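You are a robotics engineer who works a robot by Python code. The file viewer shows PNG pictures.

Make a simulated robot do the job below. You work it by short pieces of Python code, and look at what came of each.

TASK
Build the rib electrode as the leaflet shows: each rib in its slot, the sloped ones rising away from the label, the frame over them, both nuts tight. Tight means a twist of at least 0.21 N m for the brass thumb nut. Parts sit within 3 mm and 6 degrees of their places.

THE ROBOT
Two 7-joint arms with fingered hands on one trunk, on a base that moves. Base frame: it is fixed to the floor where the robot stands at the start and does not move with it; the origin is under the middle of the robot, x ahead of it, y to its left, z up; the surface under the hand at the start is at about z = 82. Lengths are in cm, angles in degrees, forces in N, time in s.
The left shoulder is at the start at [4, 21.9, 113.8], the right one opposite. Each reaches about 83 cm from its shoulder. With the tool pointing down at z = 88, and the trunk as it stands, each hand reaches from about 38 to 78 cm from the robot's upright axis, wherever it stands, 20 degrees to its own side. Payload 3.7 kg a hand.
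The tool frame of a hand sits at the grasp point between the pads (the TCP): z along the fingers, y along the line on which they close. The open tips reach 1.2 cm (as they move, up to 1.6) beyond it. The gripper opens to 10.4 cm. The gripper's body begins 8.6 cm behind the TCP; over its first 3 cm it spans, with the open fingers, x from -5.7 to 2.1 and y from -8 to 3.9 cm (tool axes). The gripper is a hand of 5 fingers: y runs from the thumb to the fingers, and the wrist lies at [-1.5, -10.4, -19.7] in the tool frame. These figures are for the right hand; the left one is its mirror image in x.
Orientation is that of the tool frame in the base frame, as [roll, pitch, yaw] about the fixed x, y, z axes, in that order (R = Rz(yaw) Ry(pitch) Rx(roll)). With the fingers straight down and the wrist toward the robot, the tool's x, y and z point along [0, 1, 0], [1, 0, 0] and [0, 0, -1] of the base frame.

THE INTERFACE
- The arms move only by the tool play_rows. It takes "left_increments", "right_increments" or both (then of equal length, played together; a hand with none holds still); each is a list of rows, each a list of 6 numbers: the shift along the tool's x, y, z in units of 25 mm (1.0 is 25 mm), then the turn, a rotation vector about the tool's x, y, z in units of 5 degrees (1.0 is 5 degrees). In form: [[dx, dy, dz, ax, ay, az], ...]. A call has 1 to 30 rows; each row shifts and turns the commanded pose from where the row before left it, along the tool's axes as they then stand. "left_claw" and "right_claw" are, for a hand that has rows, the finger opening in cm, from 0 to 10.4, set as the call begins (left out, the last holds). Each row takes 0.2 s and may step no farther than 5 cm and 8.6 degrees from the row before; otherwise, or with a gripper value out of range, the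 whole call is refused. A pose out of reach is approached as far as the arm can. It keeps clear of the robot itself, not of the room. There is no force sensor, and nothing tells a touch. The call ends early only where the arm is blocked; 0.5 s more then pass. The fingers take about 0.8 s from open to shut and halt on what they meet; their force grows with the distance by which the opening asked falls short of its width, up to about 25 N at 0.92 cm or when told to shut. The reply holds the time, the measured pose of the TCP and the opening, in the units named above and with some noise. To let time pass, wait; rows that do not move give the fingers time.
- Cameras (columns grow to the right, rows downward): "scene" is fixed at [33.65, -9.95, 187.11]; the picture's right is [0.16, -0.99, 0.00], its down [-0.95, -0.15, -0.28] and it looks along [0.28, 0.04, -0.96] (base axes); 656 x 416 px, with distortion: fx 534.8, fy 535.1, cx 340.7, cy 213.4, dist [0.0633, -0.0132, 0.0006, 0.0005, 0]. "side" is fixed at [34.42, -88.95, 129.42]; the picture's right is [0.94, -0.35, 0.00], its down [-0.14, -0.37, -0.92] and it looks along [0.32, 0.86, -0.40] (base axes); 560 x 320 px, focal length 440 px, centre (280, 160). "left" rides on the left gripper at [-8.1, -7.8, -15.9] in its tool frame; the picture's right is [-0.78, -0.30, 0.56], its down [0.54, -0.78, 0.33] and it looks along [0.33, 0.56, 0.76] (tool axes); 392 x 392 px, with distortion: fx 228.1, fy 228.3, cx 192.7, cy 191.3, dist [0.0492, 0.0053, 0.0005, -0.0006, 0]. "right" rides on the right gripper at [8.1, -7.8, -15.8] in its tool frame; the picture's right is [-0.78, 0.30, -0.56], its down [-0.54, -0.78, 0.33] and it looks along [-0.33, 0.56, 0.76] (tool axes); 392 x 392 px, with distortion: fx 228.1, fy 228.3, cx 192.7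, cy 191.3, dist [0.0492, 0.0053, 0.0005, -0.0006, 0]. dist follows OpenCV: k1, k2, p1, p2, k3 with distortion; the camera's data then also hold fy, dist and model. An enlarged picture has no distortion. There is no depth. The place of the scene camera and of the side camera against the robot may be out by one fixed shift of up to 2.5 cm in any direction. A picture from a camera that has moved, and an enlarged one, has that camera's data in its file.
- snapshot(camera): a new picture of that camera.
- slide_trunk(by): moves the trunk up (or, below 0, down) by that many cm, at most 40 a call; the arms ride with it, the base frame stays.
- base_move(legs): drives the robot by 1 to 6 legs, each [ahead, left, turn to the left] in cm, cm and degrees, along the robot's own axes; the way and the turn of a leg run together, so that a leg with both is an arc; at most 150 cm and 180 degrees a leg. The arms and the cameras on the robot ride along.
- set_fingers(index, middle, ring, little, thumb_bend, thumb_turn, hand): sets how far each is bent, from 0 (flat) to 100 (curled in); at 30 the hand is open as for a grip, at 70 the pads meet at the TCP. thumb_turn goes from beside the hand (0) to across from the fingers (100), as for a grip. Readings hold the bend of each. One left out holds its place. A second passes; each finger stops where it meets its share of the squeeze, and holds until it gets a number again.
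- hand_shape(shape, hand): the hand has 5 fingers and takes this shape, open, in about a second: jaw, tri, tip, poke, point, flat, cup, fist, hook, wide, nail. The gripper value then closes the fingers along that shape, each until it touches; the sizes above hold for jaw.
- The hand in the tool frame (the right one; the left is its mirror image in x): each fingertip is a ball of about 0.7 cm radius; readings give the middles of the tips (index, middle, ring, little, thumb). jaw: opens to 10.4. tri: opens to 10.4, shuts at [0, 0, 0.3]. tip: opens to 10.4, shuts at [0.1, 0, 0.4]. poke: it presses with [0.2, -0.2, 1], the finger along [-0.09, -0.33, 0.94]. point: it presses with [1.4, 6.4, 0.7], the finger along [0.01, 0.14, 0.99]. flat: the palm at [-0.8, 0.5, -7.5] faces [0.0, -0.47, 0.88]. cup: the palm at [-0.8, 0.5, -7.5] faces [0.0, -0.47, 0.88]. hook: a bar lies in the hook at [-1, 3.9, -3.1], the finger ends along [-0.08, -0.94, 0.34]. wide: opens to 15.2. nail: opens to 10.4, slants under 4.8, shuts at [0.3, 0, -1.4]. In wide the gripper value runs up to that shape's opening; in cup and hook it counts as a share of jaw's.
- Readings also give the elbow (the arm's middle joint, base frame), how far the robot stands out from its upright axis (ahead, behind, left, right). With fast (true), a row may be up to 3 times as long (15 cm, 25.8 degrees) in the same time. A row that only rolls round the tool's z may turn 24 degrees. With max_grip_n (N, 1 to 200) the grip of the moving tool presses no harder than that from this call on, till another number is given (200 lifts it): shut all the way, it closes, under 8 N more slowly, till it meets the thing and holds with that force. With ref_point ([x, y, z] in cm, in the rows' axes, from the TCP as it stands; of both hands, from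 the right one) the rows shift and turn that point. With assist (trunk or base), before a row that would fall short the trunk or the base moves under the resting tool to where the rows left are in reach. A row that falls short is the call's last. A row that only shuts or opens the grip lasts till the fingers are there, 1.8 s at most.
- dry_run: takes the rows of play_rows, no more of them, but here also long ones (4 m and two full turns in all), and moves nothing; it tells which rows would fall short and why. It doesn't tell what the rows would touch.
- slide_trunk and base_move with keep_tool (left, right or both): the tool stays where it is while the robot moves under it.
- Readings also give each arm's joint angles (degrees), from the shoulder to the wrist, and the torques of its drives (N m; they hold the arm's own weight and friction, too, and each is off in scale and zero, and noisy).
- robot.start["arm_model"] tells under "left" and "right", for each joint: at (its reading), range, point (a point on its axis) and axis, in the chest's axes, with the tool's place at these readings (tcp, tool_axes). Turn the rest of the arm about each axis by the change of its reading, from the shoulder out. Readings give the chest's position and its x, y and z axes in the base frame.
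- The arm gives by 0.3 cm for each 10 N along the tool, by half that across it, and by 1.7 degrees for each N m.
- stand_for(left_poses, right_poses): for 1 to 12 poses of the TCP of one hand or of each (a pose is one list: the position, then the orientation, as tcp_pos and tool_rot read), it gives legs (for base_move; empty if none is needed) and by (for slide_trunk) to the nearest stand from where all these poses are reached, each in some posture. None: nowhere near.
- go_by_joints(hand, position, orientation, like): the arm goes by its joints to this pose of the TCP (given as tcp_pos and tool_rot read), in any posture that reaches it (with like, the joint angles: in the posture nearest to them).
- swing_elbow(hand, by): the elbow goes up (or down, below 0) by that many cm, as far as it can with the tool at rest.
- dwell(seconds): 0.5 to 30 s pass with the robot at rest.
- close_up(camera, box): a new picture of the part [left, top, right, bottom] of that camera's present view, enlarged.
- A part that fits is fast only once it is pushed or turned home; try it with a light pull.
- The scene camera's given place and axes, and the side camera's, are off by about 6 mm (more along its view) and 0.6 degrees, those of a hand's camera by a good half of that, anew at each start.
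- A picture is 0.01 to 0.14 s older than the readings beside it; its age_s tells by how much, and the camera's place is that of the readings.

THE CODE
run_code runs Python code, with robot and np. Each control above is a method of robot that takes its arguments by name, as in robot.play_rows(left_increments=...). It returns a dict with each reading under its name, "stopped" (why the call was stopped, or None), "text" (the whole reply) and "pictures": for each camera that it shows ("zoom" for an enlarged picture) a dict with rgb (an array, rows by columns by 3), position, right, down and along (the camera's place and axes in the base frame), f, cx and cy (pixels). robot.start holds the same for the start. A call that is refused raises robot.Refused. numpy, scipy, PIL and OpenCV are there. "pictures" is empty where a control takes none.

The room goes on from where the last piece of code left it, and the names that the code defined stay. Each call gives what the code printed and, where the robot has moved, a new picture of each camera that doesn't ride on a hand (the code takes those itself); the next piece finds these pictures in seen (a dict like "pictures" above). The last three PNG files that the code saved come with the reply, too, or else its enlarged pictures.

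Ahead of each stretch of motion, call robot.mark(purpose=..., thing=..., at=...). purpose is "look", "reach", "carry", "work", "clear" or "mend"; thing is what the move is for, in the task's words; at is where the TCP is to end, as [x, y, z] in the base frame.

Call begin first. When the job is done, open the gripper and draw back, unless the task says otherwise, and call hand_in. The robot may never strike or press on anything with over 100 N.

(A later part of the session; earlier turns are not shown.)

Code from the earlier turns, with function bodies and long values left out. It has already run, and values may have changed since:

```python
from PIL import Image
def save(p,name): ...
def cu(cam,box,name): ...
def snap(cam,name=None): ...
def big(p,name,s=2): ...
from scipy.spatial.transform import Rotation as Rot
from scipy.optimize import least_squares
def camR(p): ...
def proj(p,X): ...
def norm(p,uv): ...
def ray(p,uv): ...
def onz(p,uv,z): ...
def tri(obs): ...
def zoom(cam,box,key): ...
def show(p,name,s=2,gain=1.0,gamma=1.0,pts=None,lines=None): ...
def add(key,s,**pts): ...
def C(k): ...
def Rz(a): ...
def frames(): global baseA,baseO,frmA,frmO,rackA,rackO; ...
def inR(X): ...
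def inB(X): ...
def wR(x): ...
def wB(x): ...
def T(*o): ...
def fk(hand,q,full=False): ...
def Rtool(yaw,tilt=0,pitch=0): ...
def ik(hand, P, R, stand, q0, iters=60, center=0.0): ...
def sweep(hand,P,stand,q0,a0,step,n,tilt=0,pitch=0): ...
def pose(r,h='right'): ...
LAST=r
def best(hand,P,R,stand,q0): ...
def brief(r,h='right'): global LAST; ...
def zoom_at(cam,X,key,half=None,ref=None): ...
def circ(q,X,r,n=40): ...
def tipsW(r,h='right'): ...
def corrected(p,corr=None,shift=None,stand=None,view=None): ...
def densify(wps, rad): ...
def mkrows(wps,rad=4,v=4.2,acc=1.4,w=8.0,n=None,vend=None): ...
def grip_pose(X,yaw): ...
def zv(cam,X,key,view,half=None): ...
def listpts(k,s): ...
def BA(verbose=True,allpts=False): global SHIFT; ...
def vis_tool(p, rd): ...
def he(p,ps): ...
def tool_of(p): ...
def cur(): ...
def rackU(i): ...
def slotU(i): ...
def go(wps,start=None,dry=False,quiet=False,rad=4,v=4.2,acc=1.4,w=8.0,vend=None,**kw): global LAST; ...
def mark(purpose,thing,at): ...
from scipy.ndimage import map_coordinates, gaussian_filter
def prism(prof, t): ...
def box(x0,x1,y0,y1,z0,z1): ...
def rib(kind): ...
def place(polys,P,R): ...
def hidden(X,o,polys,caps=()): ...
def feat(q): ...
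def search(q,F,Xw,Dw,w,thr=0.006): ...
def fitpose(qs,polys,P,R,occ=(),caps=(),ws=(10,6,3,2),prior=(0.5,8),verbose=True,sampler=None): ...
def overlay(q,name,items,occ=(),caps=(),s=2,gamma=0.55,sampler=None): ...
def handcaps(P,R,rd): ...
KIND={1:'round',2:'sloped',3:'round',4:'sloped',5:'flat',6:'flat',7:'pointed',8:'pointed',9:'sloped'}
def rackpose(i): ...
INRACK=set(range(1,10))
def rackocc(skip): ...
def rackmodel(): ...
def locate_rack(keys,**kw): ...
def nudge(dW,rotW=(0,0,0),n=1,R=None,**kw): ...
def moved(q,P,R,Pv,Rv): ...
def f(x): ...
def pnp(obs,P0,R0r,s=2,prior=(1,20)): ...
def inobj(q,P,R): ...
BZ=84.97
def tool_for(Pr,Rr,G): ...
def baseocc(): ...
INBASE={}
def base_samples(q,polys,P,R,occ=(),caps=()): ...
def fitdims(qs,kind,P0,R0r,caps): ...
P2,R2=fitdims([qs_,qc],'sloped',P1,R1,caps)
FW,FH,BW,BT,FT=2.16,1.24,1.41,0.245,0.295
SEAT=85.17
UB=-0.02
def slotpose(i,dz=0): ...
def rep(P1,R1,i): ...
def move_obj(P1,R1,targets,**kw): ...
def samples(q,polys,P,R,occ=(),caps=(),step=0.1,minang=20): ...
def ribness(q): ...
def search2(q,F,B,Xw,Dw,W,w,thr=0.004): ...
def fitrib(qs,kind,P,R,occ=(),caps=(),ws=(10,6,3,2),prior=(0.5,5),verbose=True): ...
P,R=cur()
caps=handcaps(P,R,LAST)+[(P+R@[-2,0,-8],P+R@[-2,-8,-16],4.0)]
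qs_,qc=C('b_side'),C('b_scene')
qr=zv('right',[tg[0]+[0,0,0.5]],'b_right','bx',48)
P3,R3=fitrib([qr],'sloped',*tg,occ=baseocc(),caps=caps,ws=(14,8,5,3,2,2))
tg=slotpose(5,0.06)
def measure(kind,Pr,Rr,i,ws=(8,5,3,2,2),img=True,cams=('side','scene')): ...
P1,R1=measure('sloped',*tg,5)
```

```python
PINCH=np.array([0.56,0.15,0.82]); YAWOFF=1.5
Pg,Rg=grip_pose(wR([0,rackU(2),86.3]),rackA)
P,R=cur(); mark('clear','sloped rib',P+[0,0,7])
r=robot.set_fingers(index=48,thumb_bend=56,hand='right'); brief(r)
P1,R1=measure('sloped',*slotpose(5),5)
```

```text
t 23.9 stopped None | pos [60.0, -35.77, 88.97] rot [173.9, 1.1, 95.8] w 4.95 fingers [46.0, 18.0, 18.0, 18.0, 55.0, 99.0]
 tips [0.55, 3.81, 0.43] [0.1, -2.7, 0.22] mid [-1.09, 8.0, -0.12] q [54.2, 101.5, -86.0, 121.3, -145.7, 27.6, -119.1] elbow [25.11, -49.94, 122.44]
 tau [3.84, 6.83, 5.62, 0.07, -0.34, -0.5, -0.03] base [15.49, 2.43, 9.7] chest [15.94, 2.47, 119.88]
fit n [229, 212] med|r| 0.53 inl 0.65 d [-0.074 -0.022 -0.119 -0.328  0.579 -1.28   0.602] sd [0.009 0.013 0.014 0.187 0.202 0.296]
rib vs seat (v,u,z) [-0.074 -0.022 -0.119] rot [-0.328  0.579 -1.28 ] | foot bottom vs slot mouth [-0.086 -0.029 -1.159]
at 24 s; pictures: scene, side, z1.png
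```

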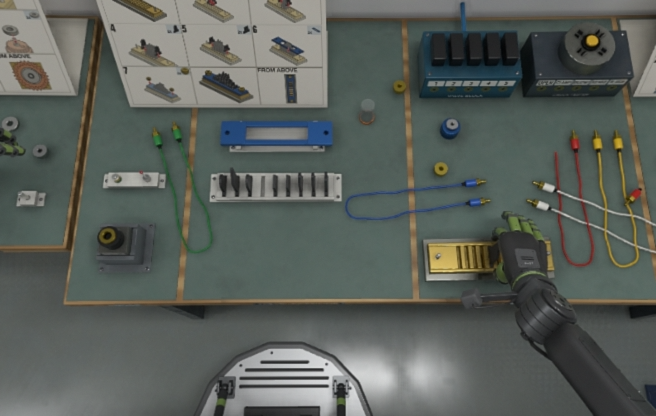

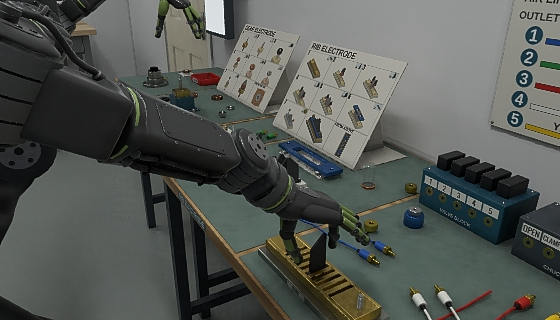

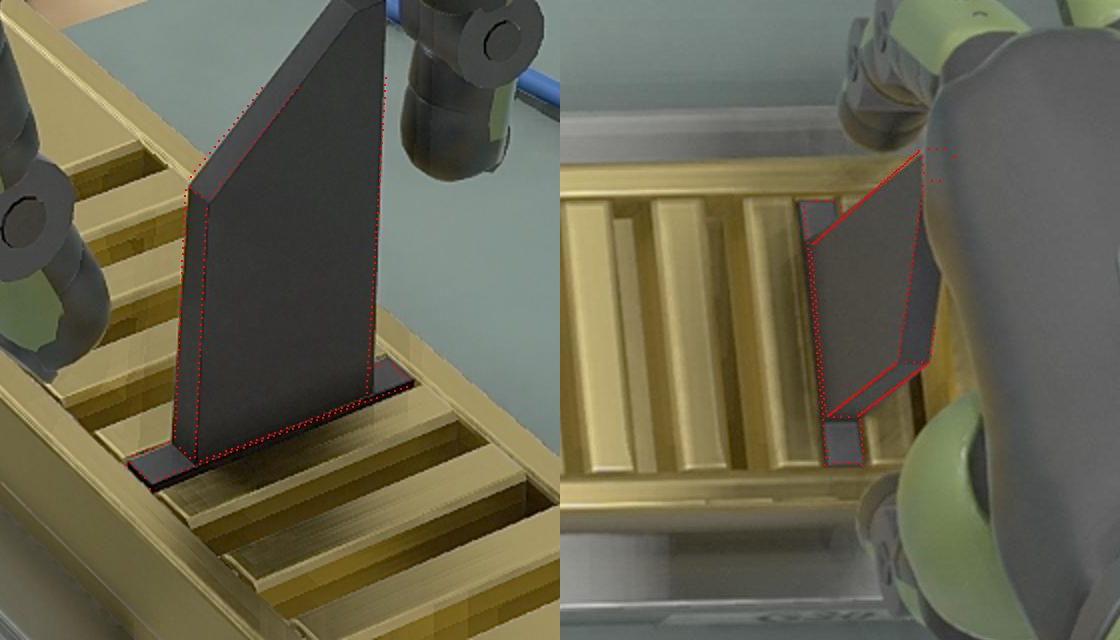

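```python
SEAT=85.08
def mark_rib(polys):
    for b in polys: b['rib']=True
    return polys
def baseocc(): 
    o=place([box(-2.84,2.84,-11.76,11.76,82,BZ-0.02)],baseO,Rz(baseA))
    for i,(k,Pp,Rp) in INBASE.items(): o+=mark_rib(place(rib(k),Pp,Rp))
    return o
INBASE[5]=('sloped',)+slotpose(5)
def avgpose():
    P,R=cur(); P2,R2=pose(LAST); return (P+P2)/2,R@Rot.from_rotvec(Rot.from_matrix(R.T@R2).as_rotvec()/2).as_matrix()
CMD=avgpose()
def apply_rows(st,rows):
    P,R=st
    for x in rows: P=P+R@np.array(x[:3])*2.5; R=R@Rot.from_rotvec(np.radians(np.array(x[3:])*5)).as_matrix()
    return P,R
def goc(wps,dry=False,rad=4,v=4.2,acc=1.4,w=8.0,vend=None,quiet=False,**kw):
    # waypoints in terms of the commanded pose
    global CMD,LAST
    rows=mkrows([CMD]+list(wps),rad=rad,v=v,acc=acc,w=w,vend=vend)
    if dry: print(len(rows),robot.dry_run(right_increments=rows[:30])['text']); return rows
    for i in range(0,len(rows),30):
        r=robot.play_rows(right_increments=rows[i:i+30],**kw); LAST=r; CMD=apply_rows(CMD,rows[i:i+30])
        if r['stopped']: print('STOPPED',r['text']); break
    if not quiet: brief(r)
    P,R=cur(); P2,R2=pose(r); print(len(rows),'rows; cam-cmd',P-CMD[0],'read-cmd',P2-CMD[0],Rot.from_matrix(R2@CMD[1].T).as_rotvec(degrees=True))
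    return r
def move_obj(P1,R1,targets,**kw):
    P,R=avgpose(); g=(R.T@(P1-P),R.T@R1); wps=[]
    for a,b in targets:
        Pt,Rt=tool_for(a,b,g); wps.append((CMD[0]+Pt-P,Rt@R.T@CMD[1]))
    return goc(wps,**kw)
PINCH=np.array([0.40,0.2,0.85]); YAWOFF=6.3
Pg,Rg=grip_pose(wR([0,rackU(2),86.3]),rackA)
mark('reach','sloped rib',Pg)
r=goc([(CMD[0]+[0,0,8],CMD[1]),(Pg+[0,0,9],Rg),(Pg,Rg)],rad=3,vend=0.8,max_grip_n=8)
def look_rack(i,img=True):
    P,R=cur(); X=wR([0,rackU(i),85])
    zv('right',[X],'g_r','gx',55); zv('right',[X],'g_r2','gx',120)
    caps=handcaps(P,R,LAST)+[(P+R@[0,-4.6,-5.5],P+R@[-1,-4,-9],2.6)]; O=rackO+[0,0,85]
    occ=place([box(-2.9,2.9,-12,12,81,82.95)],rackO,Rz(rackA))
    Pf,Rf=fitpose([C('g_r'),C('g_r2')],rackmodel(),O,Rz(rackA),occ=occ,caps=caps,prior=(0.2,0.25),ws=(12,8,4,2,2))
    D=Rz(rackA)@Rf.T; Pv,Rv=D@(P-Pf)+O,D@R
    t=np.array(LAST['right_fingertips'])
    print('vis-cmd',Pv-CMD[0],Rot.from_matrix(Rv@CMD[1].T).as_rotvec(degrees=True),'pinch in rack',inR(Pv+Rv@PINCH)-[0,rackU(i),0])
    if img:
        overlay(C('g_r'),'tmp.jpg',[(rackmodel(),Pf,Rf)],caps=caps,occ=occ); a=Image.open('tmp.jpg').copy()
        q=zv('left',[X+[0,0,1]],'g_l','g1l',33); overlay(q,'tmp.jpg',[(rackmodel(),O,Rz(rackA))],caps=caps,occ=occ); b=Image.open('tmp.jpg')
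        o=Image.new('RGB',(1568,784)); o.paste(a,(0,0)); o.paste(b,(784,0)); o.resize((1176,588),Image.LANCZOS).save('z1.png')
    return Pv,Rv
Pv,Rv=look_rack(2)
```

```text
t 29.1 stopped None | pos [66.87, 16.02, 86.86] rot [-180.0, 0.2, 93.9] w 4.9 fingers [48.0, 18.0, 18.0, 18.0, 58.0, 99.0]
 tips [0.59, 3.51, 0.41] [0.16, -2.82, 0.38] mid [-1.09, 8.0, -0.12] q [68.9, 7.1, -87.1, 84.5, -147.8, 84.4, -94.5] elbow [52.88, -15.67, 108.83]
 tau [14.7, -2.14, 5.64, 1.68, -0.82, -0.26, -0.02] base [15.49, 2.43, 9.7] chest [16.1, 2.63, 119.73]
20 rows; cam-cmd [-0.282  0.073 -0.236] read-cmd [-0.077 -0.096 -0.29 ] [-0.2   -0.013  0.36 ]
fit n [577, 562] med|r| 0.41 inl 0.87 d [-0.117  0.191 -0.13  -0.169 -0.033  0.007] sd [0.021 0.012 0.036 0.113 0.174 0.103]
vis-cmd [-0.131 -0.101 -0.084] [-0.018  0.198  0.353] pinch in rack [-0.151 -0.075 86.215]
at 29 s; pictures: scene, side, z1.png
```

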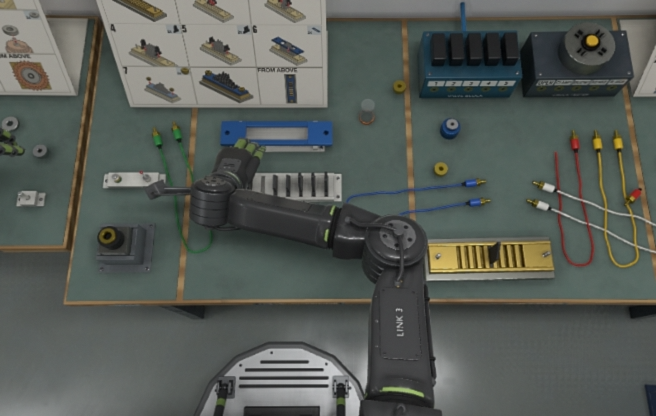

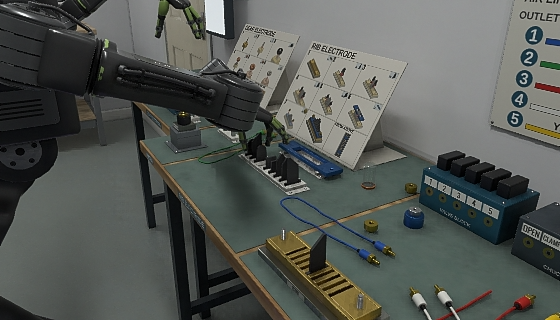

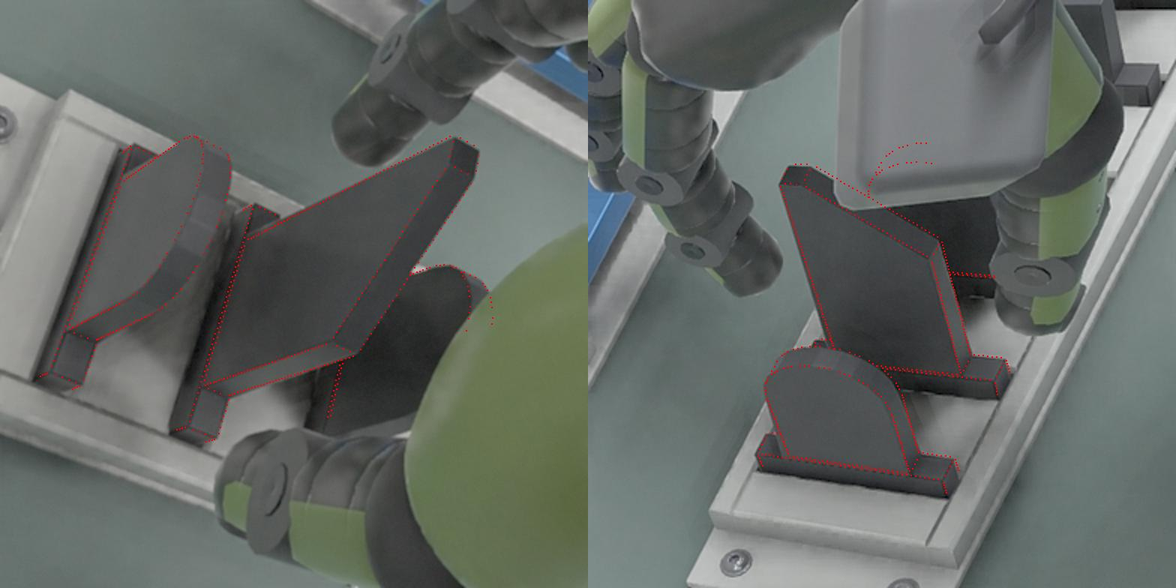

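```python
r=robot.set_fingers(index=64,thumb_bend=65,hand='right'); brief(r)
def look_held(kind,Pr,Rr,skip,ws=(12,8,5,3,2,2),left=True):
    P,R=cur(); caps=handcaps(P,R,LAST)+[(P+R@[0,-4.6,-5.5],P+R@[-1,-4,-9],2.6)]
    q=zv('right',[Pr+Rr@[0,0,1.5]],'h_r','hx',48); occ=mark_rib(rackocc(skip)[1:])+rackocc(skip)[:1]
    P1,R1=fitrib([q],kind,Pr,Rr,occ=occ,caps=caps,ws=ws)
    g=(R.T@(P1-P),R.T@R1); t=np.array(LAST['right_fingertips'])
    print('in hand',g[0],'rot vs rack',Rot.from_matrix(Rz(rackA).T@R1).as_rotvec(degrees=True),'tips in rib',g[1].T@(t[0]-g[0]),g[1].T@(t[4]-g[0]))
    overlay(q,'tmp.jpg',[(rib(kind),P1,R1)],caps=caps,occ=occ); a=Image.open('tmp.jpg').copy()
    o=Image.new('RGB',(1568,784)); o.paste(a,(0,0))
    if left:
        q=zv('left',[P1+R1@[0,0,1.5]],'g_l','g1l',33); overlay(q,'tmp.jpg',[(rib(kind),P1,R1)],caps=caps,occ=occ); o.paste(Image.open('tmp.jpg'),(784,0))
    o.resize((1176,588),Image.LANCZOS).save('z1.png')
    return g
def guess_from_rack(i,Pv,Rv):
    Pr,Rr=rackpose(i); g=(Rv.T@(Pr-Pv),Rv.T@Rr); P,R=cur(); return P+R@g[0],R@g[1]
G=look_held('sloped',*guess_from_rack(2,Pv,Rv),2)
```

```text
t 30.3 stopped None | pos [66.85, 16.03, 86.82] rot [-180.0, 0.2, 93.9] w 2.61 fingers [56.0, 18.0, 18.0, 18.0, 64.0, 99.0]
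 tips [0.63, 2.36, 0.51] [0.13, -1.71, 0.3] mid [-1.09, 8.0, -0.12] q [68.9, 7.1, -87.1, 84.5, -147.8, 84.4, -94.5] elbow [53.43, -15.88, 108.41]
 tau [15.05, -2.73, 5.88, 1.55, -0.8, -0.15, -0.03] base [15.49, 2.43, 9.7] chest [16.11, 2.64, 119.73]
fit n [146] med|r| 0.18 inl 0.83 d [-0.446  0.492 -0.222  7.035  7.342  0.199  0.924] sd [0.044 0.048 0.125 0.434 0.685 0.417]
in hand [ 0.934 -0.142  3.769] rot vs rack [6.861 7.325 0.226] tips in rib [ 2.028 -0.15   3.583] [-2.067 -0.215  3.289]
at 30 s; pictures: scene, side, z1.png
```

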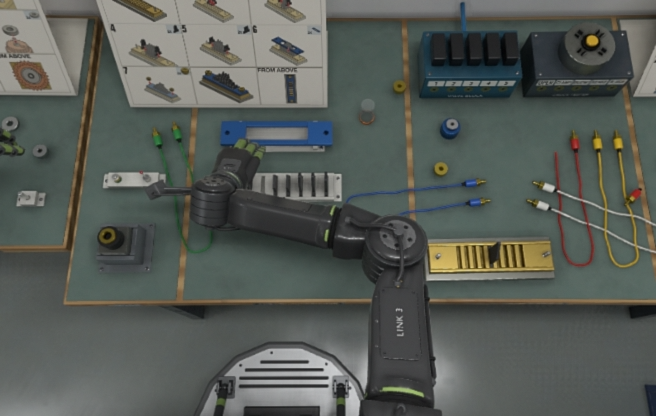

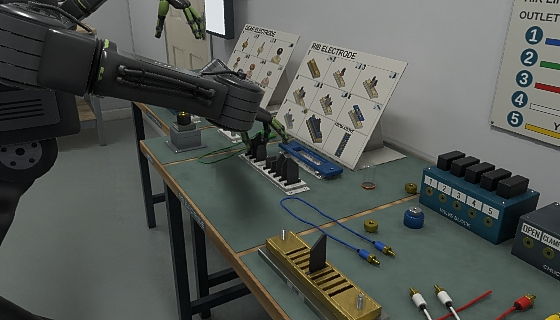

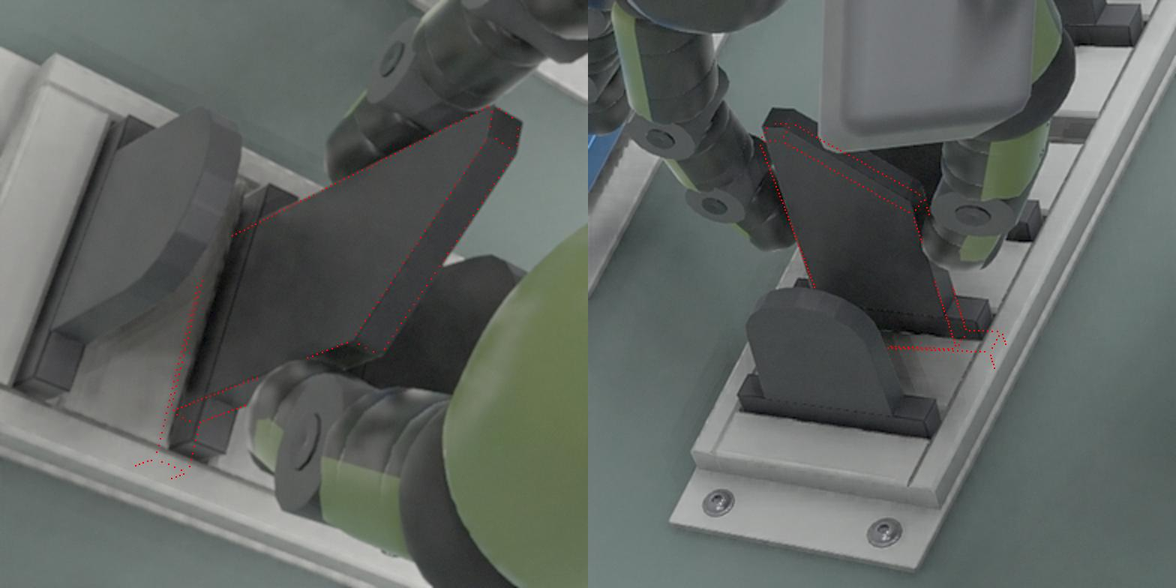

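```python
def look_held(kind,Pr,Rr,skip,ws=(10,6,4,2,2)):
    P,R=cur(); caps=handcaps(P,R,LAST)+[(P+R@[0,-4.6,-5.5],P+R@[-1,-4,-9],2.6)]
    q=zv('right',[Pr+Rr@[0,0,1.5]],'h_r','hx',48); occ=rackocc(skip)
    P1,R1=fitpose([q],rib(kind),Pr,Rr,occ=occ,caps=caps,ws=ws,prior=(0.12,2.5))
    g=(R.T@(P1-P),R.T@R1); t=np.array(LAST['right_fingertips'])
    print('in hand',g[0],'rot vs rack',Rot.from_matrix(Rz(rackA).T@R1).as_rotvec(degrees=True),'tips in rib',g[1].T@(t[0]-g[0]),g[1].T@(t[4]-g[0]))
    overlay(q,'z2.png',[(rib(kind),P1,R1)],caps=caps,occ=occ)
    return g
G=look_held('sloped',*guess_from_rack(2,Pv,Rv),2)
```

```text
fit n [262] med|r| 0.29 inl 0.84 d [-0.002  0.067  0.2   -0.808 -0.782  0.535] sd [0.04  0.035 0.082 0.217 0.26  0.209]
in hand [0.557 0.343 3.345] rot vs rack [-0.979 -0.8    0.573] tips in rib [ 2.061 -0.196  2.798] [-2.036 -0.237  3.077]
at 30 s; pictures: z2.png
```

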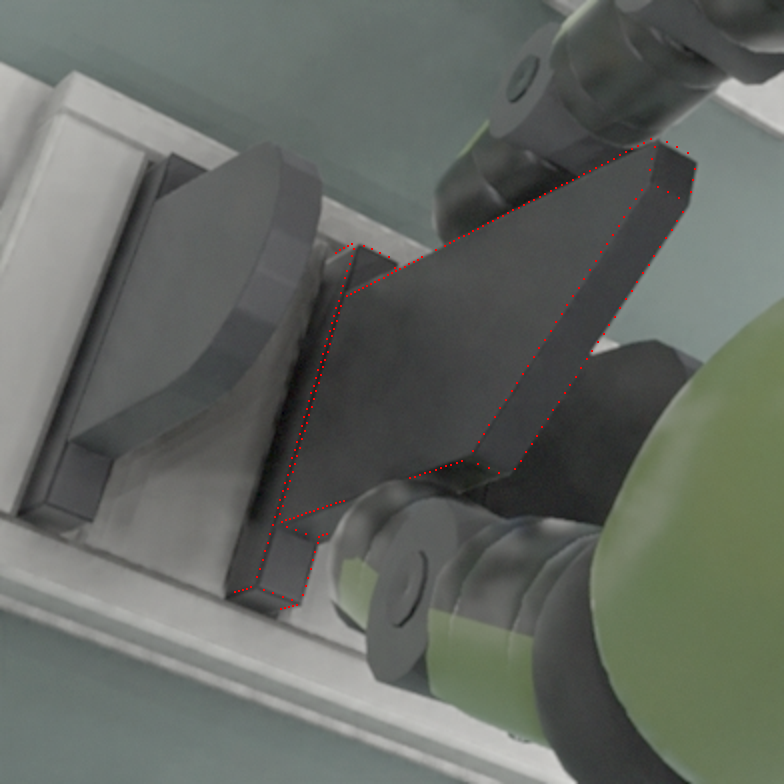

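```python
INRACK.discard(2)
OFFB=np.zeros(3)   # actual minus commanded, at the base
def carry(kind,G,i,lift=10,clear=1.2,via=6):
    Pt,Rt=tool_for(*slotpose(i,1.15+clear),G); Pt=Pt-OFFB
    mark('carry',kind+' rib',tool_for(*slotpose(i),G)[0])
    r=goc([(CMD[0]+[0,0,lift+1.5],CMD[1]),(Pt+[0,0,via],Rt),(Pt,Rt)],rad=3,acc=1.0,vend=0.8)
    return slotpose(i,1.15+clear)
G=(np.array([0.52,0.35,3.5]),G[1])
tg=carry('sloped',G,4)
P1,R1=measure('sloped',*tg,4,ws=(16,12,8,5,3,2,2))
```

```text
t 35.5 stopped None | pos [60.3, -34.4, 90.85] rot [-178.6, -0.4, 94.7] w 2.51 fingers [55.0, 18.0, 18.0, 18.0, 66.0, 98.0]
 tips [0.7, 2.48, 0.62] [0.55, -1.47, 0.37] mid [-1.09, 8.0, -0.12] q [60.0, 98.8, -81.9, 120.5, -122.7, 39.8, -136.0] elbow [26.6, -50.29, 121.91]
 tau [5.27, 5.0, 6.47, -0.13, -0.4, -0.56, 0.01] base [15.49, 2.43, 9.7] chest [15.91, 2.19, 119.69]
21 rows; cam-cmd [-0.011  0.017 -0.001] read-cmd [ 0.08  -0.073 -0.079] [-0.34   0.31   0.068]
fit n [88, 187] med|r| 0.26 inl 0.84 d [-0.146  0.133  0.04   0.209  2.548 -6.329  0.346] sd [0.008 0.008 0.01  0.106 0.189 0.206]
rib vs seat (v,u,z) [-0.146  0.133  2.39 ] rot [ 0.209  2.548 -6.329] | foot bottom vs slot mouth [-0.201  0.141  1.261]
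at 36 s; pictures: scene, side, z1.png
```

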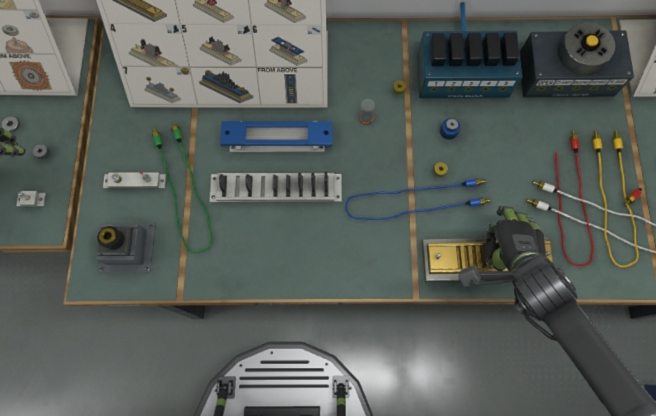

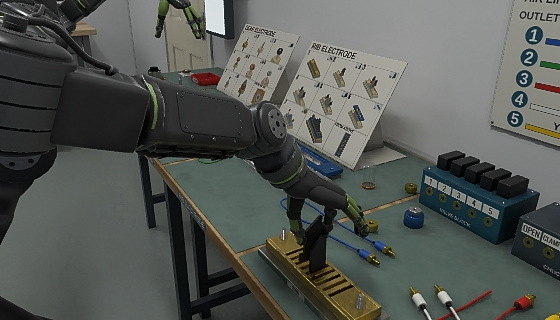

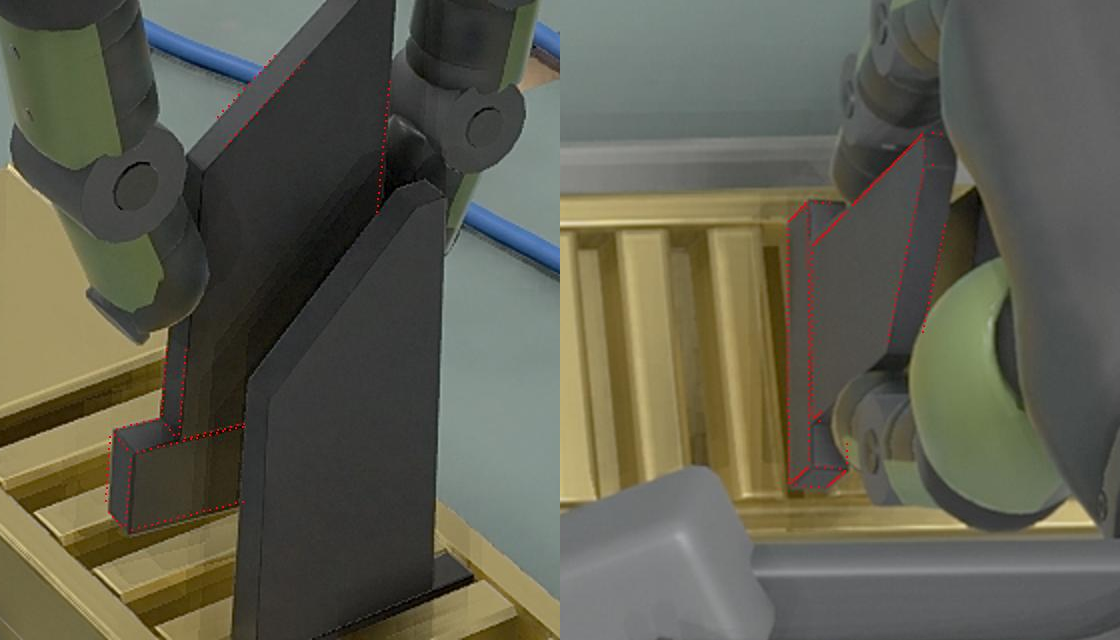

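```python
MOUTH=BZ+FH-SEAT
tg=slotpose(4,MOUTH+0.3)
r=move_obj(P1,R1,[tg],v=0.6,acc=0.3,w=3)
P1,R1=measure('sloped',*tg,4)
```

```text
t 36.8 stopped None | pos [60.37, -34.46, 89.94] rot [178.5, -0.4, 101.2] w 2.51 fingers [55.0, 18.0, 18.0, 18.0, 66.0, 98.0]
 tips [0.7, 2.48, 0.62] [0.55, -1.47, 0.37] mid [-1.09, 8.0, -0.12] q [60.3, 99.9, -85.1, 119.0, -120.9, 31.5, -144.3] elbow [25.71, -50.12, 121.3]
 tau [4.04, 5.55, 5.79, 0.19, -0.33, -0.83, 0.0] base [15.49, 2.43, 9.7] chest [15.86, 2.28, 119.54]
4 rows; cam-cmd [-0.102  0.074 -0.014] read-cmd [ 0.053 -0.006 -0.023] [-0.245 -0.057  0.204]
fit n [66, 218] med|r| 0.28 inl 0.85 d [ 0.037  0.125  0.07  -0.185 -0.397  0.503  0.655] sd [0.008 0.009 0.011 0.117 0.182 0.205]
rib vs seat (v,u,z) [0.037 0.125 1.5  ] rot [-0.185 -0.397  0.503] | foot bottom vs slot mouth [0.045 0.121 0.37 ]
at 37 s; pictures: scene, side, z1.png
```

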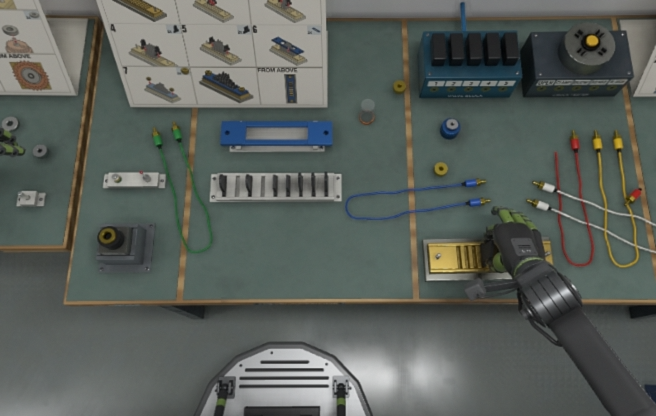

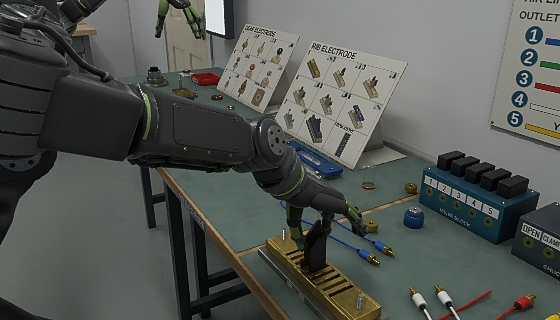

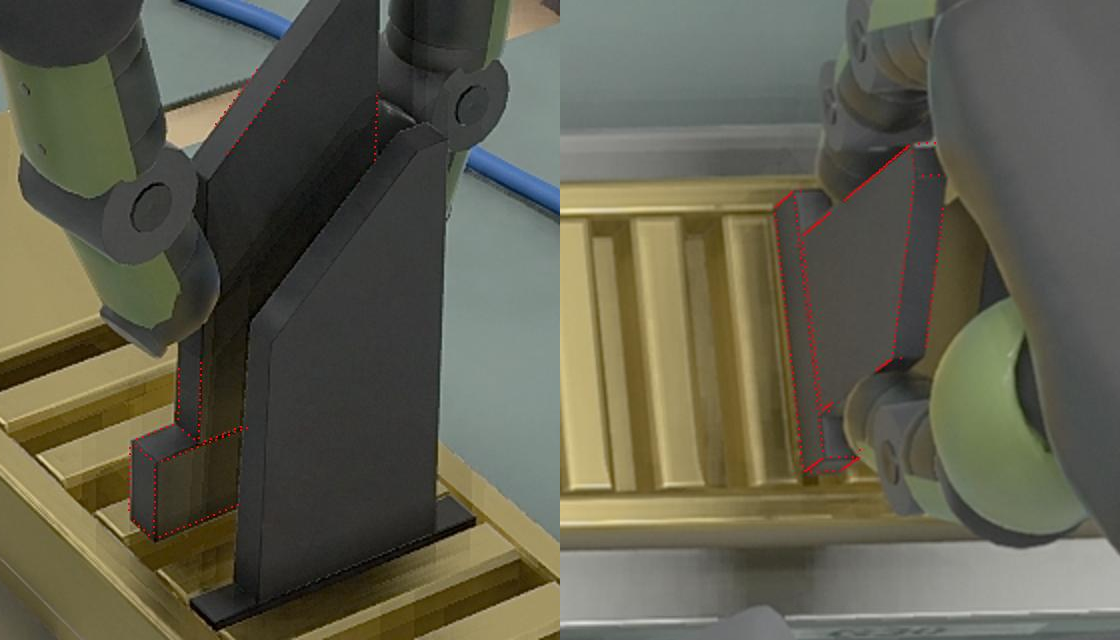

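```python
tg=slotpose(4,MOUTH+0.1)
r=move_obj(P1,R1,[tg],v=0.3,acc=0.3,w=3)
P1,R1=measure('sloped',*tg,4)
```

```text
t 37.4 stopped None | pos [60.42, -34.79, 89.72] rot [179.1, -0.4, 100.7] w 2.51 fingers [55.0, 18.0, 18.0, 18.0, 66.0, 98.0]
 tips [0.7, 2.48, 0.62] [0.55, -1.47, 0.37] mid [-1.09, 8.0, -0.12] q [60.2, 99.5, -85.1, 118.5, -120.7, 31.9, -144.2] elbow [25.93, -50.52, 121.37]
 tau [4.21, 5.05, 6.26, -0.2, -0.19, -0.79, -0.05] base [15.49, 2.43, 9.7] chest [15.87, 2.28, 119.54]
2 rows; cam-cmd [0.009 0.085 0.061] read-cmd [ 0.097 -0.202  0.027] [-0.462  0.11   0.215]
fit n [71, 189] med|r| 0.28 inl 0.8 d [ 0.006 -0.04  -0.016  0.102  0.226  0.241  0.236] sd [0.01  0.009 0.012 0.107 0.203 0.316]
rib vs seat (v,u,z) [ 0.006 -0.04   1.214] rot [0.102 0.226 0.241] | foot bottom vs slot mouth [ 0.001 -0.038  0.084]
at 37 s; pictures: scene, side, z1.png
```

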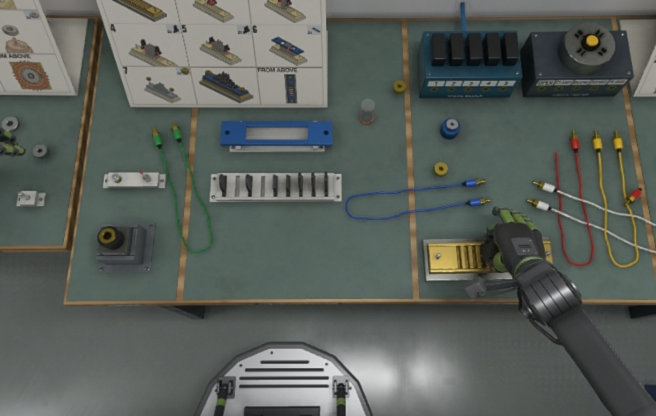

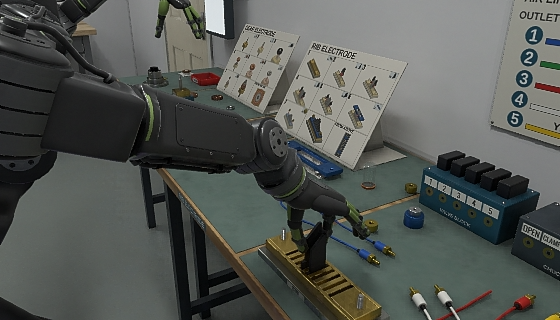

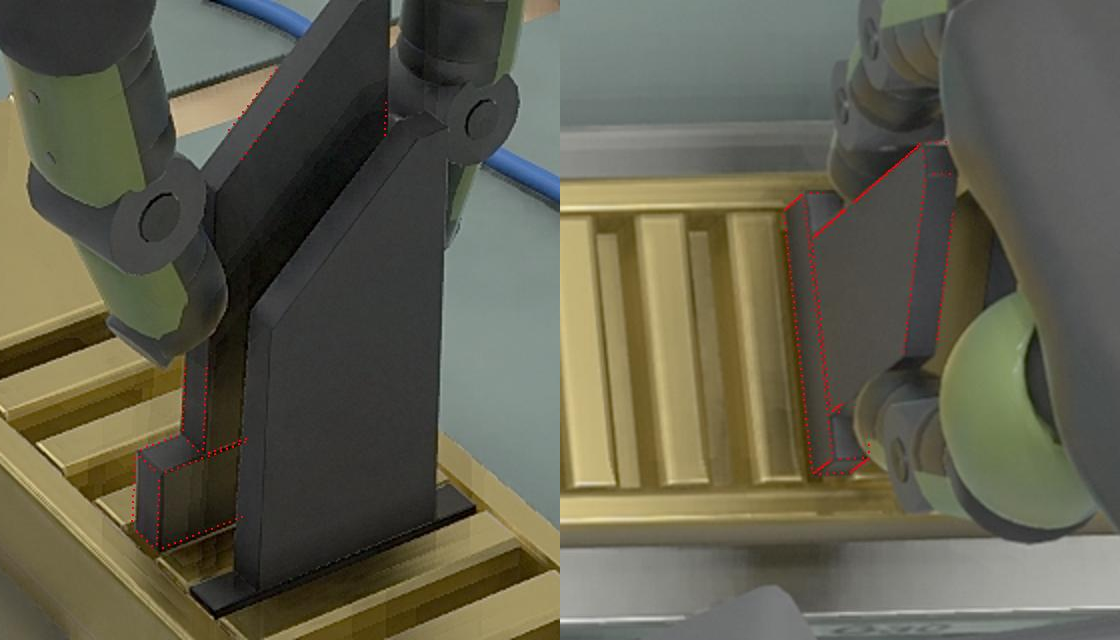

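```python
def insert(kind,P1,R1,i,dz=0.03):
    tg=slotpose(i,dz); mid=(np.r_[tg[0][:2],P1[2]-0.12],tg[1])
    r=move_obj(P1,R1,[mid,tg],v=0.45,acc=0.2,w=3,rad=0.05)
    return measure(kind,*tg,i)
P1,R1=insert('sloped',P1,R1,4)
```

```text
t 38.7 stopped None | pos [60.42, -34.77, 88.55] rot [179.1, -0.4, 100.7] w 2.51 fingers [55.0, 18.0, 18.0, 18.0, 66.0, 98.0]
 tips [0.7, 2.48, 0.62] [0.55, -1.47, 0.37] mid [-1.09, 8.0, -0.12] q [59.4, 98.5, -86.4, 117.7, -123.6, 30.4, -141.8] elbow [26.28, -50.19, 121.11]
 tau [4.38, 5.4, 6.09, -0.04, -0.31, -0.75, 0.0] base [15.49, 2.43, 9.7] chest [15.87, 2.28, 119.54]
5 rows; cam-cmd [-0.067  0.111  0.073] read-cmd [ 0.128 -0.224  0.04 ] [-0.406  0.353  0.454]
fit n [54, 86] med|r| 0.23 inl 0.79 d [-0.021  0.022  0.061  0.216  0.584  0.558 -0.105] sd [0.016 0.021 0.016 0.221 0.27  0.567]
rib vs seat (v,u,z) [-0.021  0.022  0.091] rot [0.216 0.584 0.558] | foot bottom vs slot mouth [-0.033  0.027 -1.038]
at 39 s; pictures: scene, side, z1.png
```

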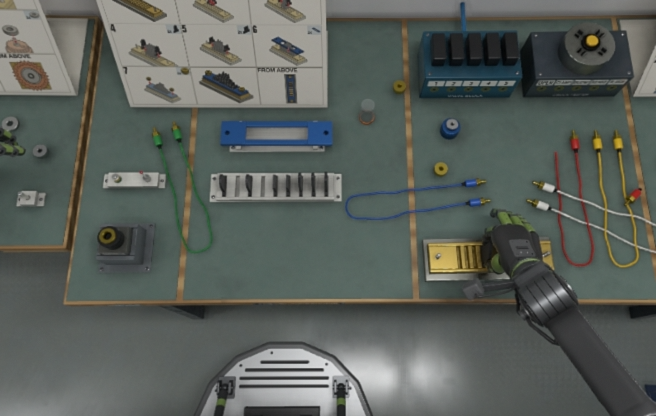

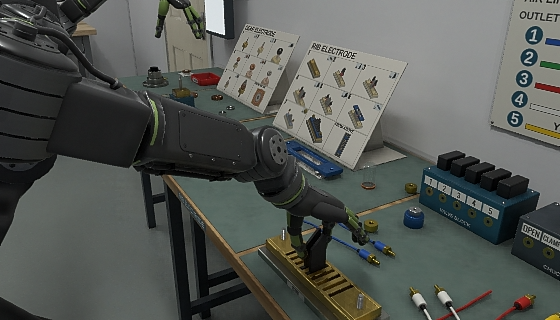

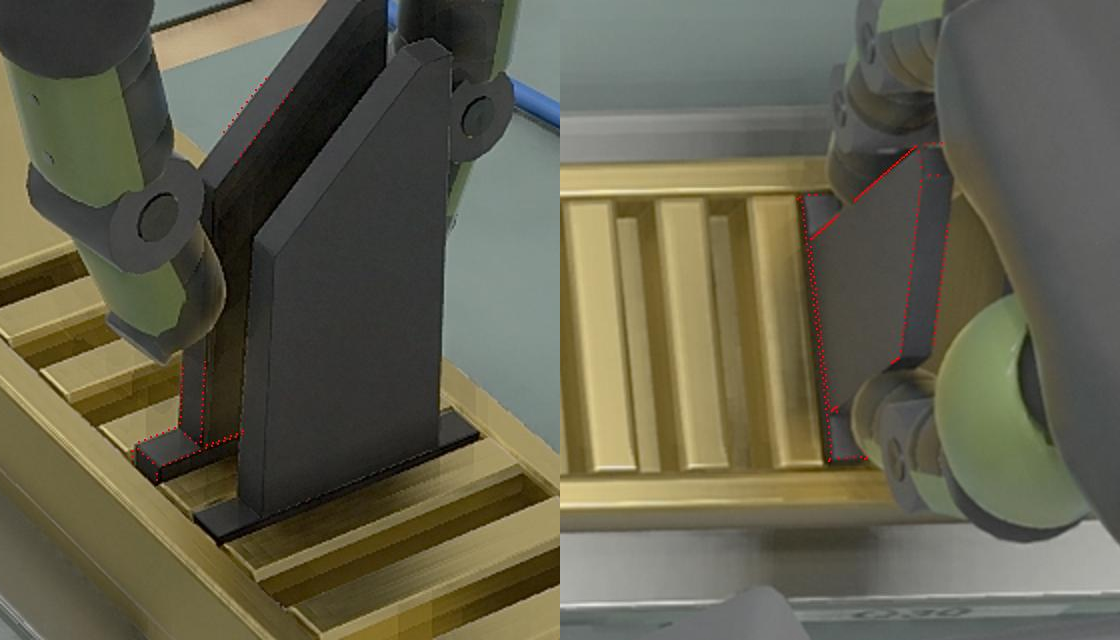

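```python
mark('clear','sloped rib',CMD[0]+[0,0,8])
r=robot.set_fingers(index=50,thumb_bend=56,thumb_turn=97,hand='right'); brief(r)
P1,R1=measure('sloped',*slotpose(4),4)
INBASE[4]=('sloped',)+slotpose(4)
PINCH=np.array([0.55,0.3,0.85]); YAWOFF=2.5
Pg,Rg=grip_pose(wR([0,rackU(9),86.3]),rackA)
g=(Rg.T@(rackpose(9)[0]-Pg),Rg.T@rackpose(9)[1])
Pt,Rt=tool_for(*slotpose(6,2.3),g)
def longrows(st,wps):
    rows=[]; P,R=st
    for P2,R2 in wps:
        rows.append([float(x) for x in np.r_[R.T@(P2-P)/2.5,np.degrees(Rot.from_matrix(R.T@R2).as_rotvec())/5]]); P,R=P2,R2
    return rows
def turnpath(A,B,RA,RB,ang,n):
    # from A to B while turning by ang about the vertical, the rest of the turn spread evenly
    rest=Rot.from_matrix((Rz(ang)@RA).T@RB).as_rotvec()
    return [(A+(B-A)*t,Rz(ang*t)@RA@Rot.from_rotvec(rest*t).as_matrix()) for t in np.linspace(0,1,n+1)[1:]]
path=[(CMD[0]+[0,0,8],CMD[1]),(Pg+[0,0,9],Rg),(Pg,Rg),(Pg+[0,0,11],Rg)]+turnpath(Pg+[0,0,11],Pt+[0,0,8],Rg,Rt,-179,12)+[(Pt,Rt),(Pt-[0,0,2.3],Rt)]
print(robot.dry_run(right_increments=longrows(CMD,path))['text'])
```

```text
t 40.0 stopped None | pos [60.41, -34.77, 88.58] rot [179.1, -0.4, 100.7] w 4.6 fingers [50.0, 18.0, 18.0, 18.0, 58.0, 97.0]
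 tips [0.58, 3.32, 0.41] [0.36, -2.78, 0.33] mid [-1.09, 8.0, -0.12] q [59.4, 98.6, -86.4, 117.8, -123.6, 30.4, -141.8] elbow [26.46, -50.1, 121.35]
 tau [4.61, 5.76, 6.07, 0.03, -0.23, -0.71, -0.04] base [15.49, 2.43, 9.7] chest [15.87, 2.28, 119.54]
fit n [100, 174] med|r| 0.32 inl 0.81 d [-0.091  0.053 -0.031  0.556  1.087  0.431 -0.389] sd [0.013 0.016 0.014 0.185 0.236 0.5  ]
rib vs seat (v,u,z) [-0.091  0.053 -0.031] rot [0.556 1.087 0.431] | foot bottom vs slot mouth [-0.114  0.065 -1.16 ]
every row is in reach
right fingertips at the last pose, as now bent (base frame): [[58.2, -37.3, 88.3], [53.3, -36.3, 88.8], [53.3, -34.5, 89.3], [54.1, -32.5, 91.2], [64.2, -36.1, 88.3]]
at 40 s; pictures: scene, side, z1.png
```

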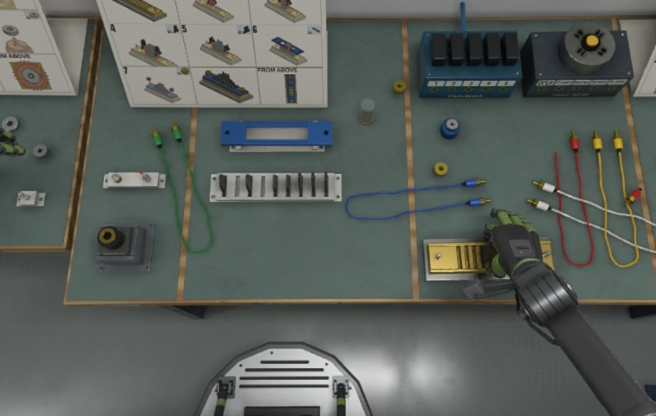

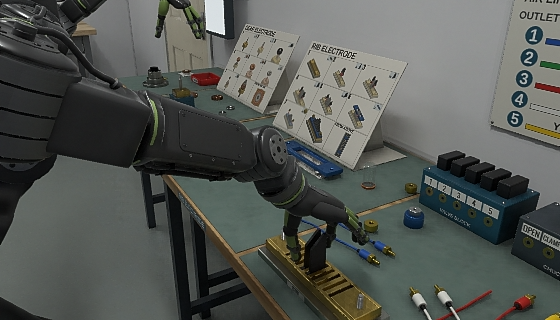

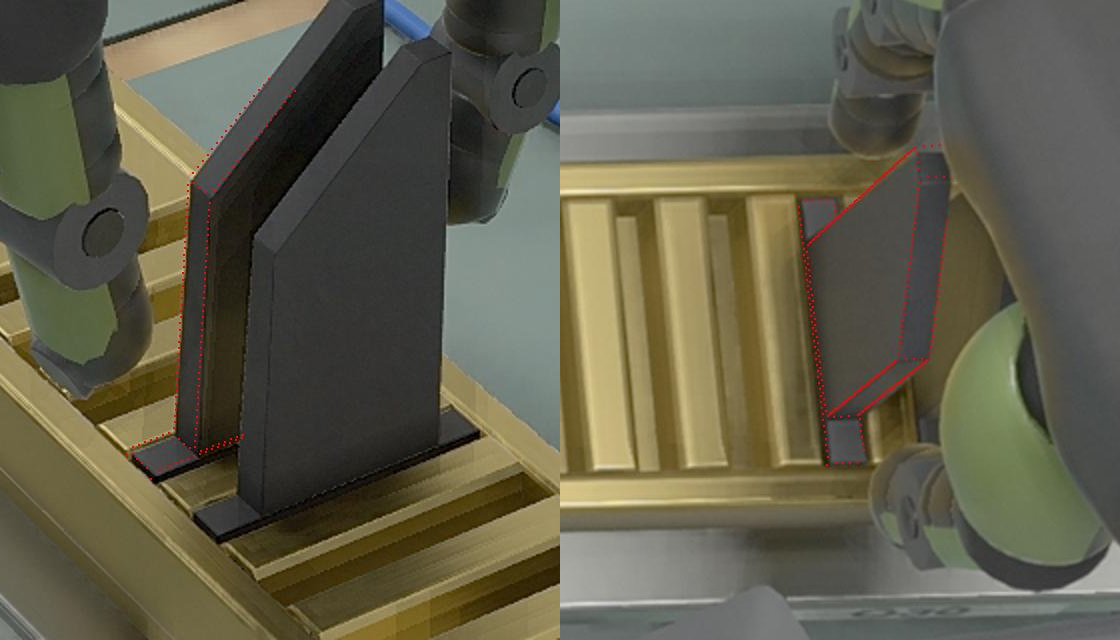

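```python
OFFR=np.array([-0.08,-0.08,-0.08])
def fetch(i,z,up=8,via=9):
    Pg,Rg=grip_pose(wR([0,rackU(i),z]),rackA)
    mark('reach',KIND[i]+' rib',Pg); Pc=Pg-OFFR
    r=goc([(CMD[0]+[0,0,up],CMD[1]),(Pc+[0,0,via],Rg),(Pc,Rg)],rad=3,vend=0.8)
    return look_rack(i)
Pv,Rv=fetch(9,86.3)
```

```text
t 44.1 stopped None | pos [69.99, -1.84, 87.2] rot [-179.4, 0.3, 97.4] w 4.67 fingers [50.0, 18.0, 18.0, 18.0, 58.0, 97.0]
 tips [0.58, 3.32, 0.41] [0.36, -2.78, 0.33] mid [-1.09, 8.0, -0.12] q [64.8, 38.1, -81.3, 103.6, -145.6, 74.6, -107.6] elbow [49.89, -32.2, 109.25]
 tau [13.37, 0.93, 6.27, 1.77, -0.64, -0.41, -0.08] base [15.49, 2.43, 9.7] chest [16.06, 2.54, 119.81]
16 rows; cam-cmd [-0.283  0.213  0.142] read-cmd [-0.083 -0.001 -0.03 ] [-0.374  0.557  0.059]
fit n [698, 1194] med|r| 0.34 inl 0.83 d [ 0.027  0.106 -0.061 -0.01   0.115 -0.165] sd [0.012 0.004 0.013 0.071 0.129 0.076]
vis-cmd [-0.266  0.107  0.2  ] [-0.273  0.186  0.259] pinch in rack [-0.157  0.214 86.577]
at 44 s; pictures: scene, side, z1.png
```

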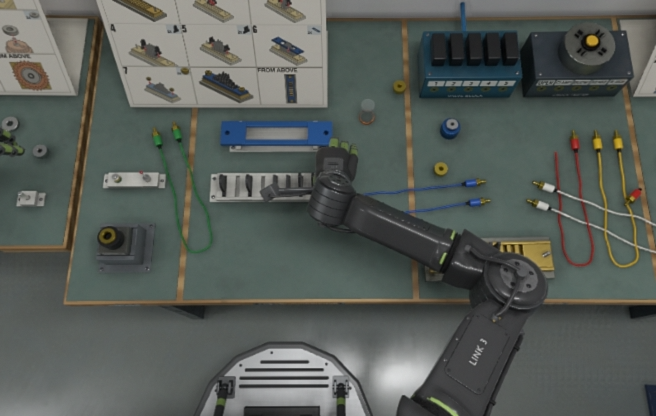

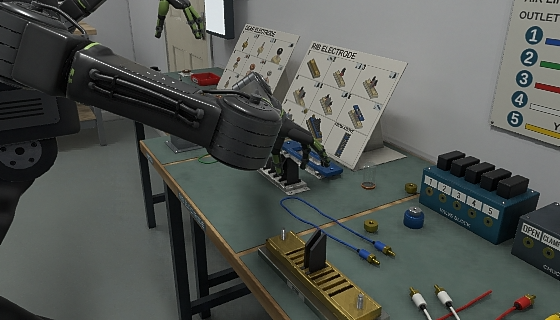

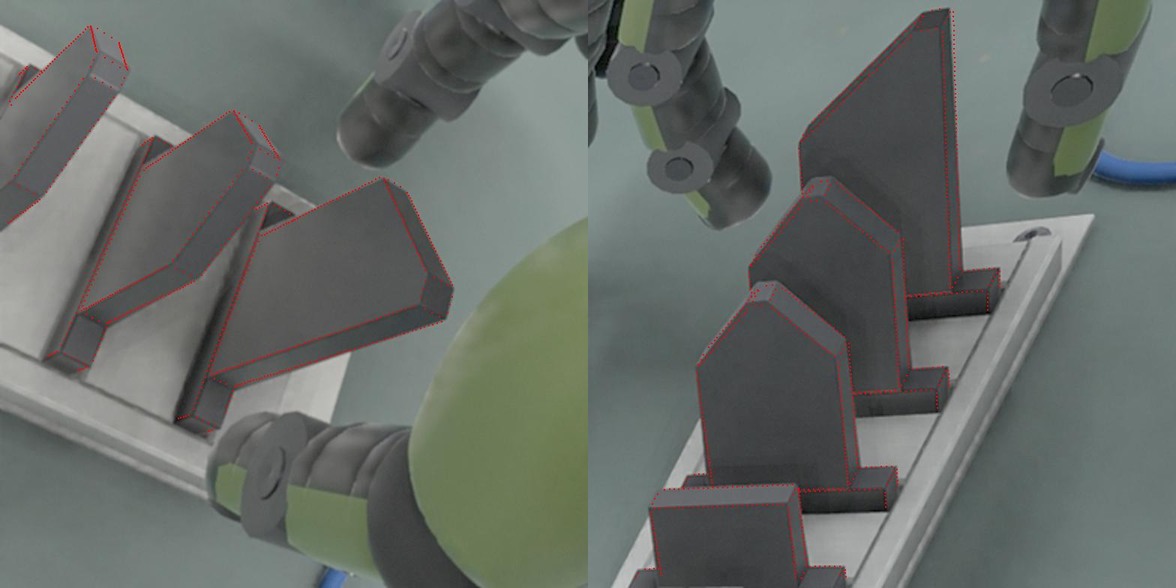

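```python
def centre(i,z,Pv,Rv,tol=0.08):
    d=wR([0,rackU(i),z])-(Pv+Rv@PINCH); dr=Rz(rackA).T@d
    if abs(dr[1])>tol or abs(dr[0])>0.25 or abs(dr[2])>0.3:
        goc([(CMD[0]+d,CMD[1])],v=0.5,acc=0.5,quiet=True); return look_rack(i,img=False)
    return Pv,Rv
def pinch(i,Pv,Rv):
    yc=(Rv.T@(wR([0,rackU(i),(Pv+Rv@PINCH)[2]])-Pv))[1]
    tb=65+(yc-0.35)/0.135; ib=64-(yc-0.35)/0.13
    r=robot.set_fingers(index=round(ib,1),thumb_bend=round(tb,1),hand='right'); brief(r)
    return look_held(KIND[i],*guess_from_rack(i,Pv,Rv),i)
Pv,Rv=centre(9,86.3,Pv,Rv)
```

```text
1 rows; cam-cmd [-0.153  0.209 -0.022] read-cmd [-0.074  0.073 -0.103] [-0.374  0.557  0.059]
fit n [696, 1122] med|r| 0.35 inl 0.84 d [ 0.182  0.069 -0.131  0.034  0.301 -0.258] sd [0.012 0.004 0.013 0.07  0.126 0.072]
vis-cmd [-0.283  0.116  0.113] [-0.242  0.031  0.354] pinch in rack [-0.014  0.013 86.214]
at 45 s; pictures: scene, side, 240_zoom.png, 242_zoom.png
```

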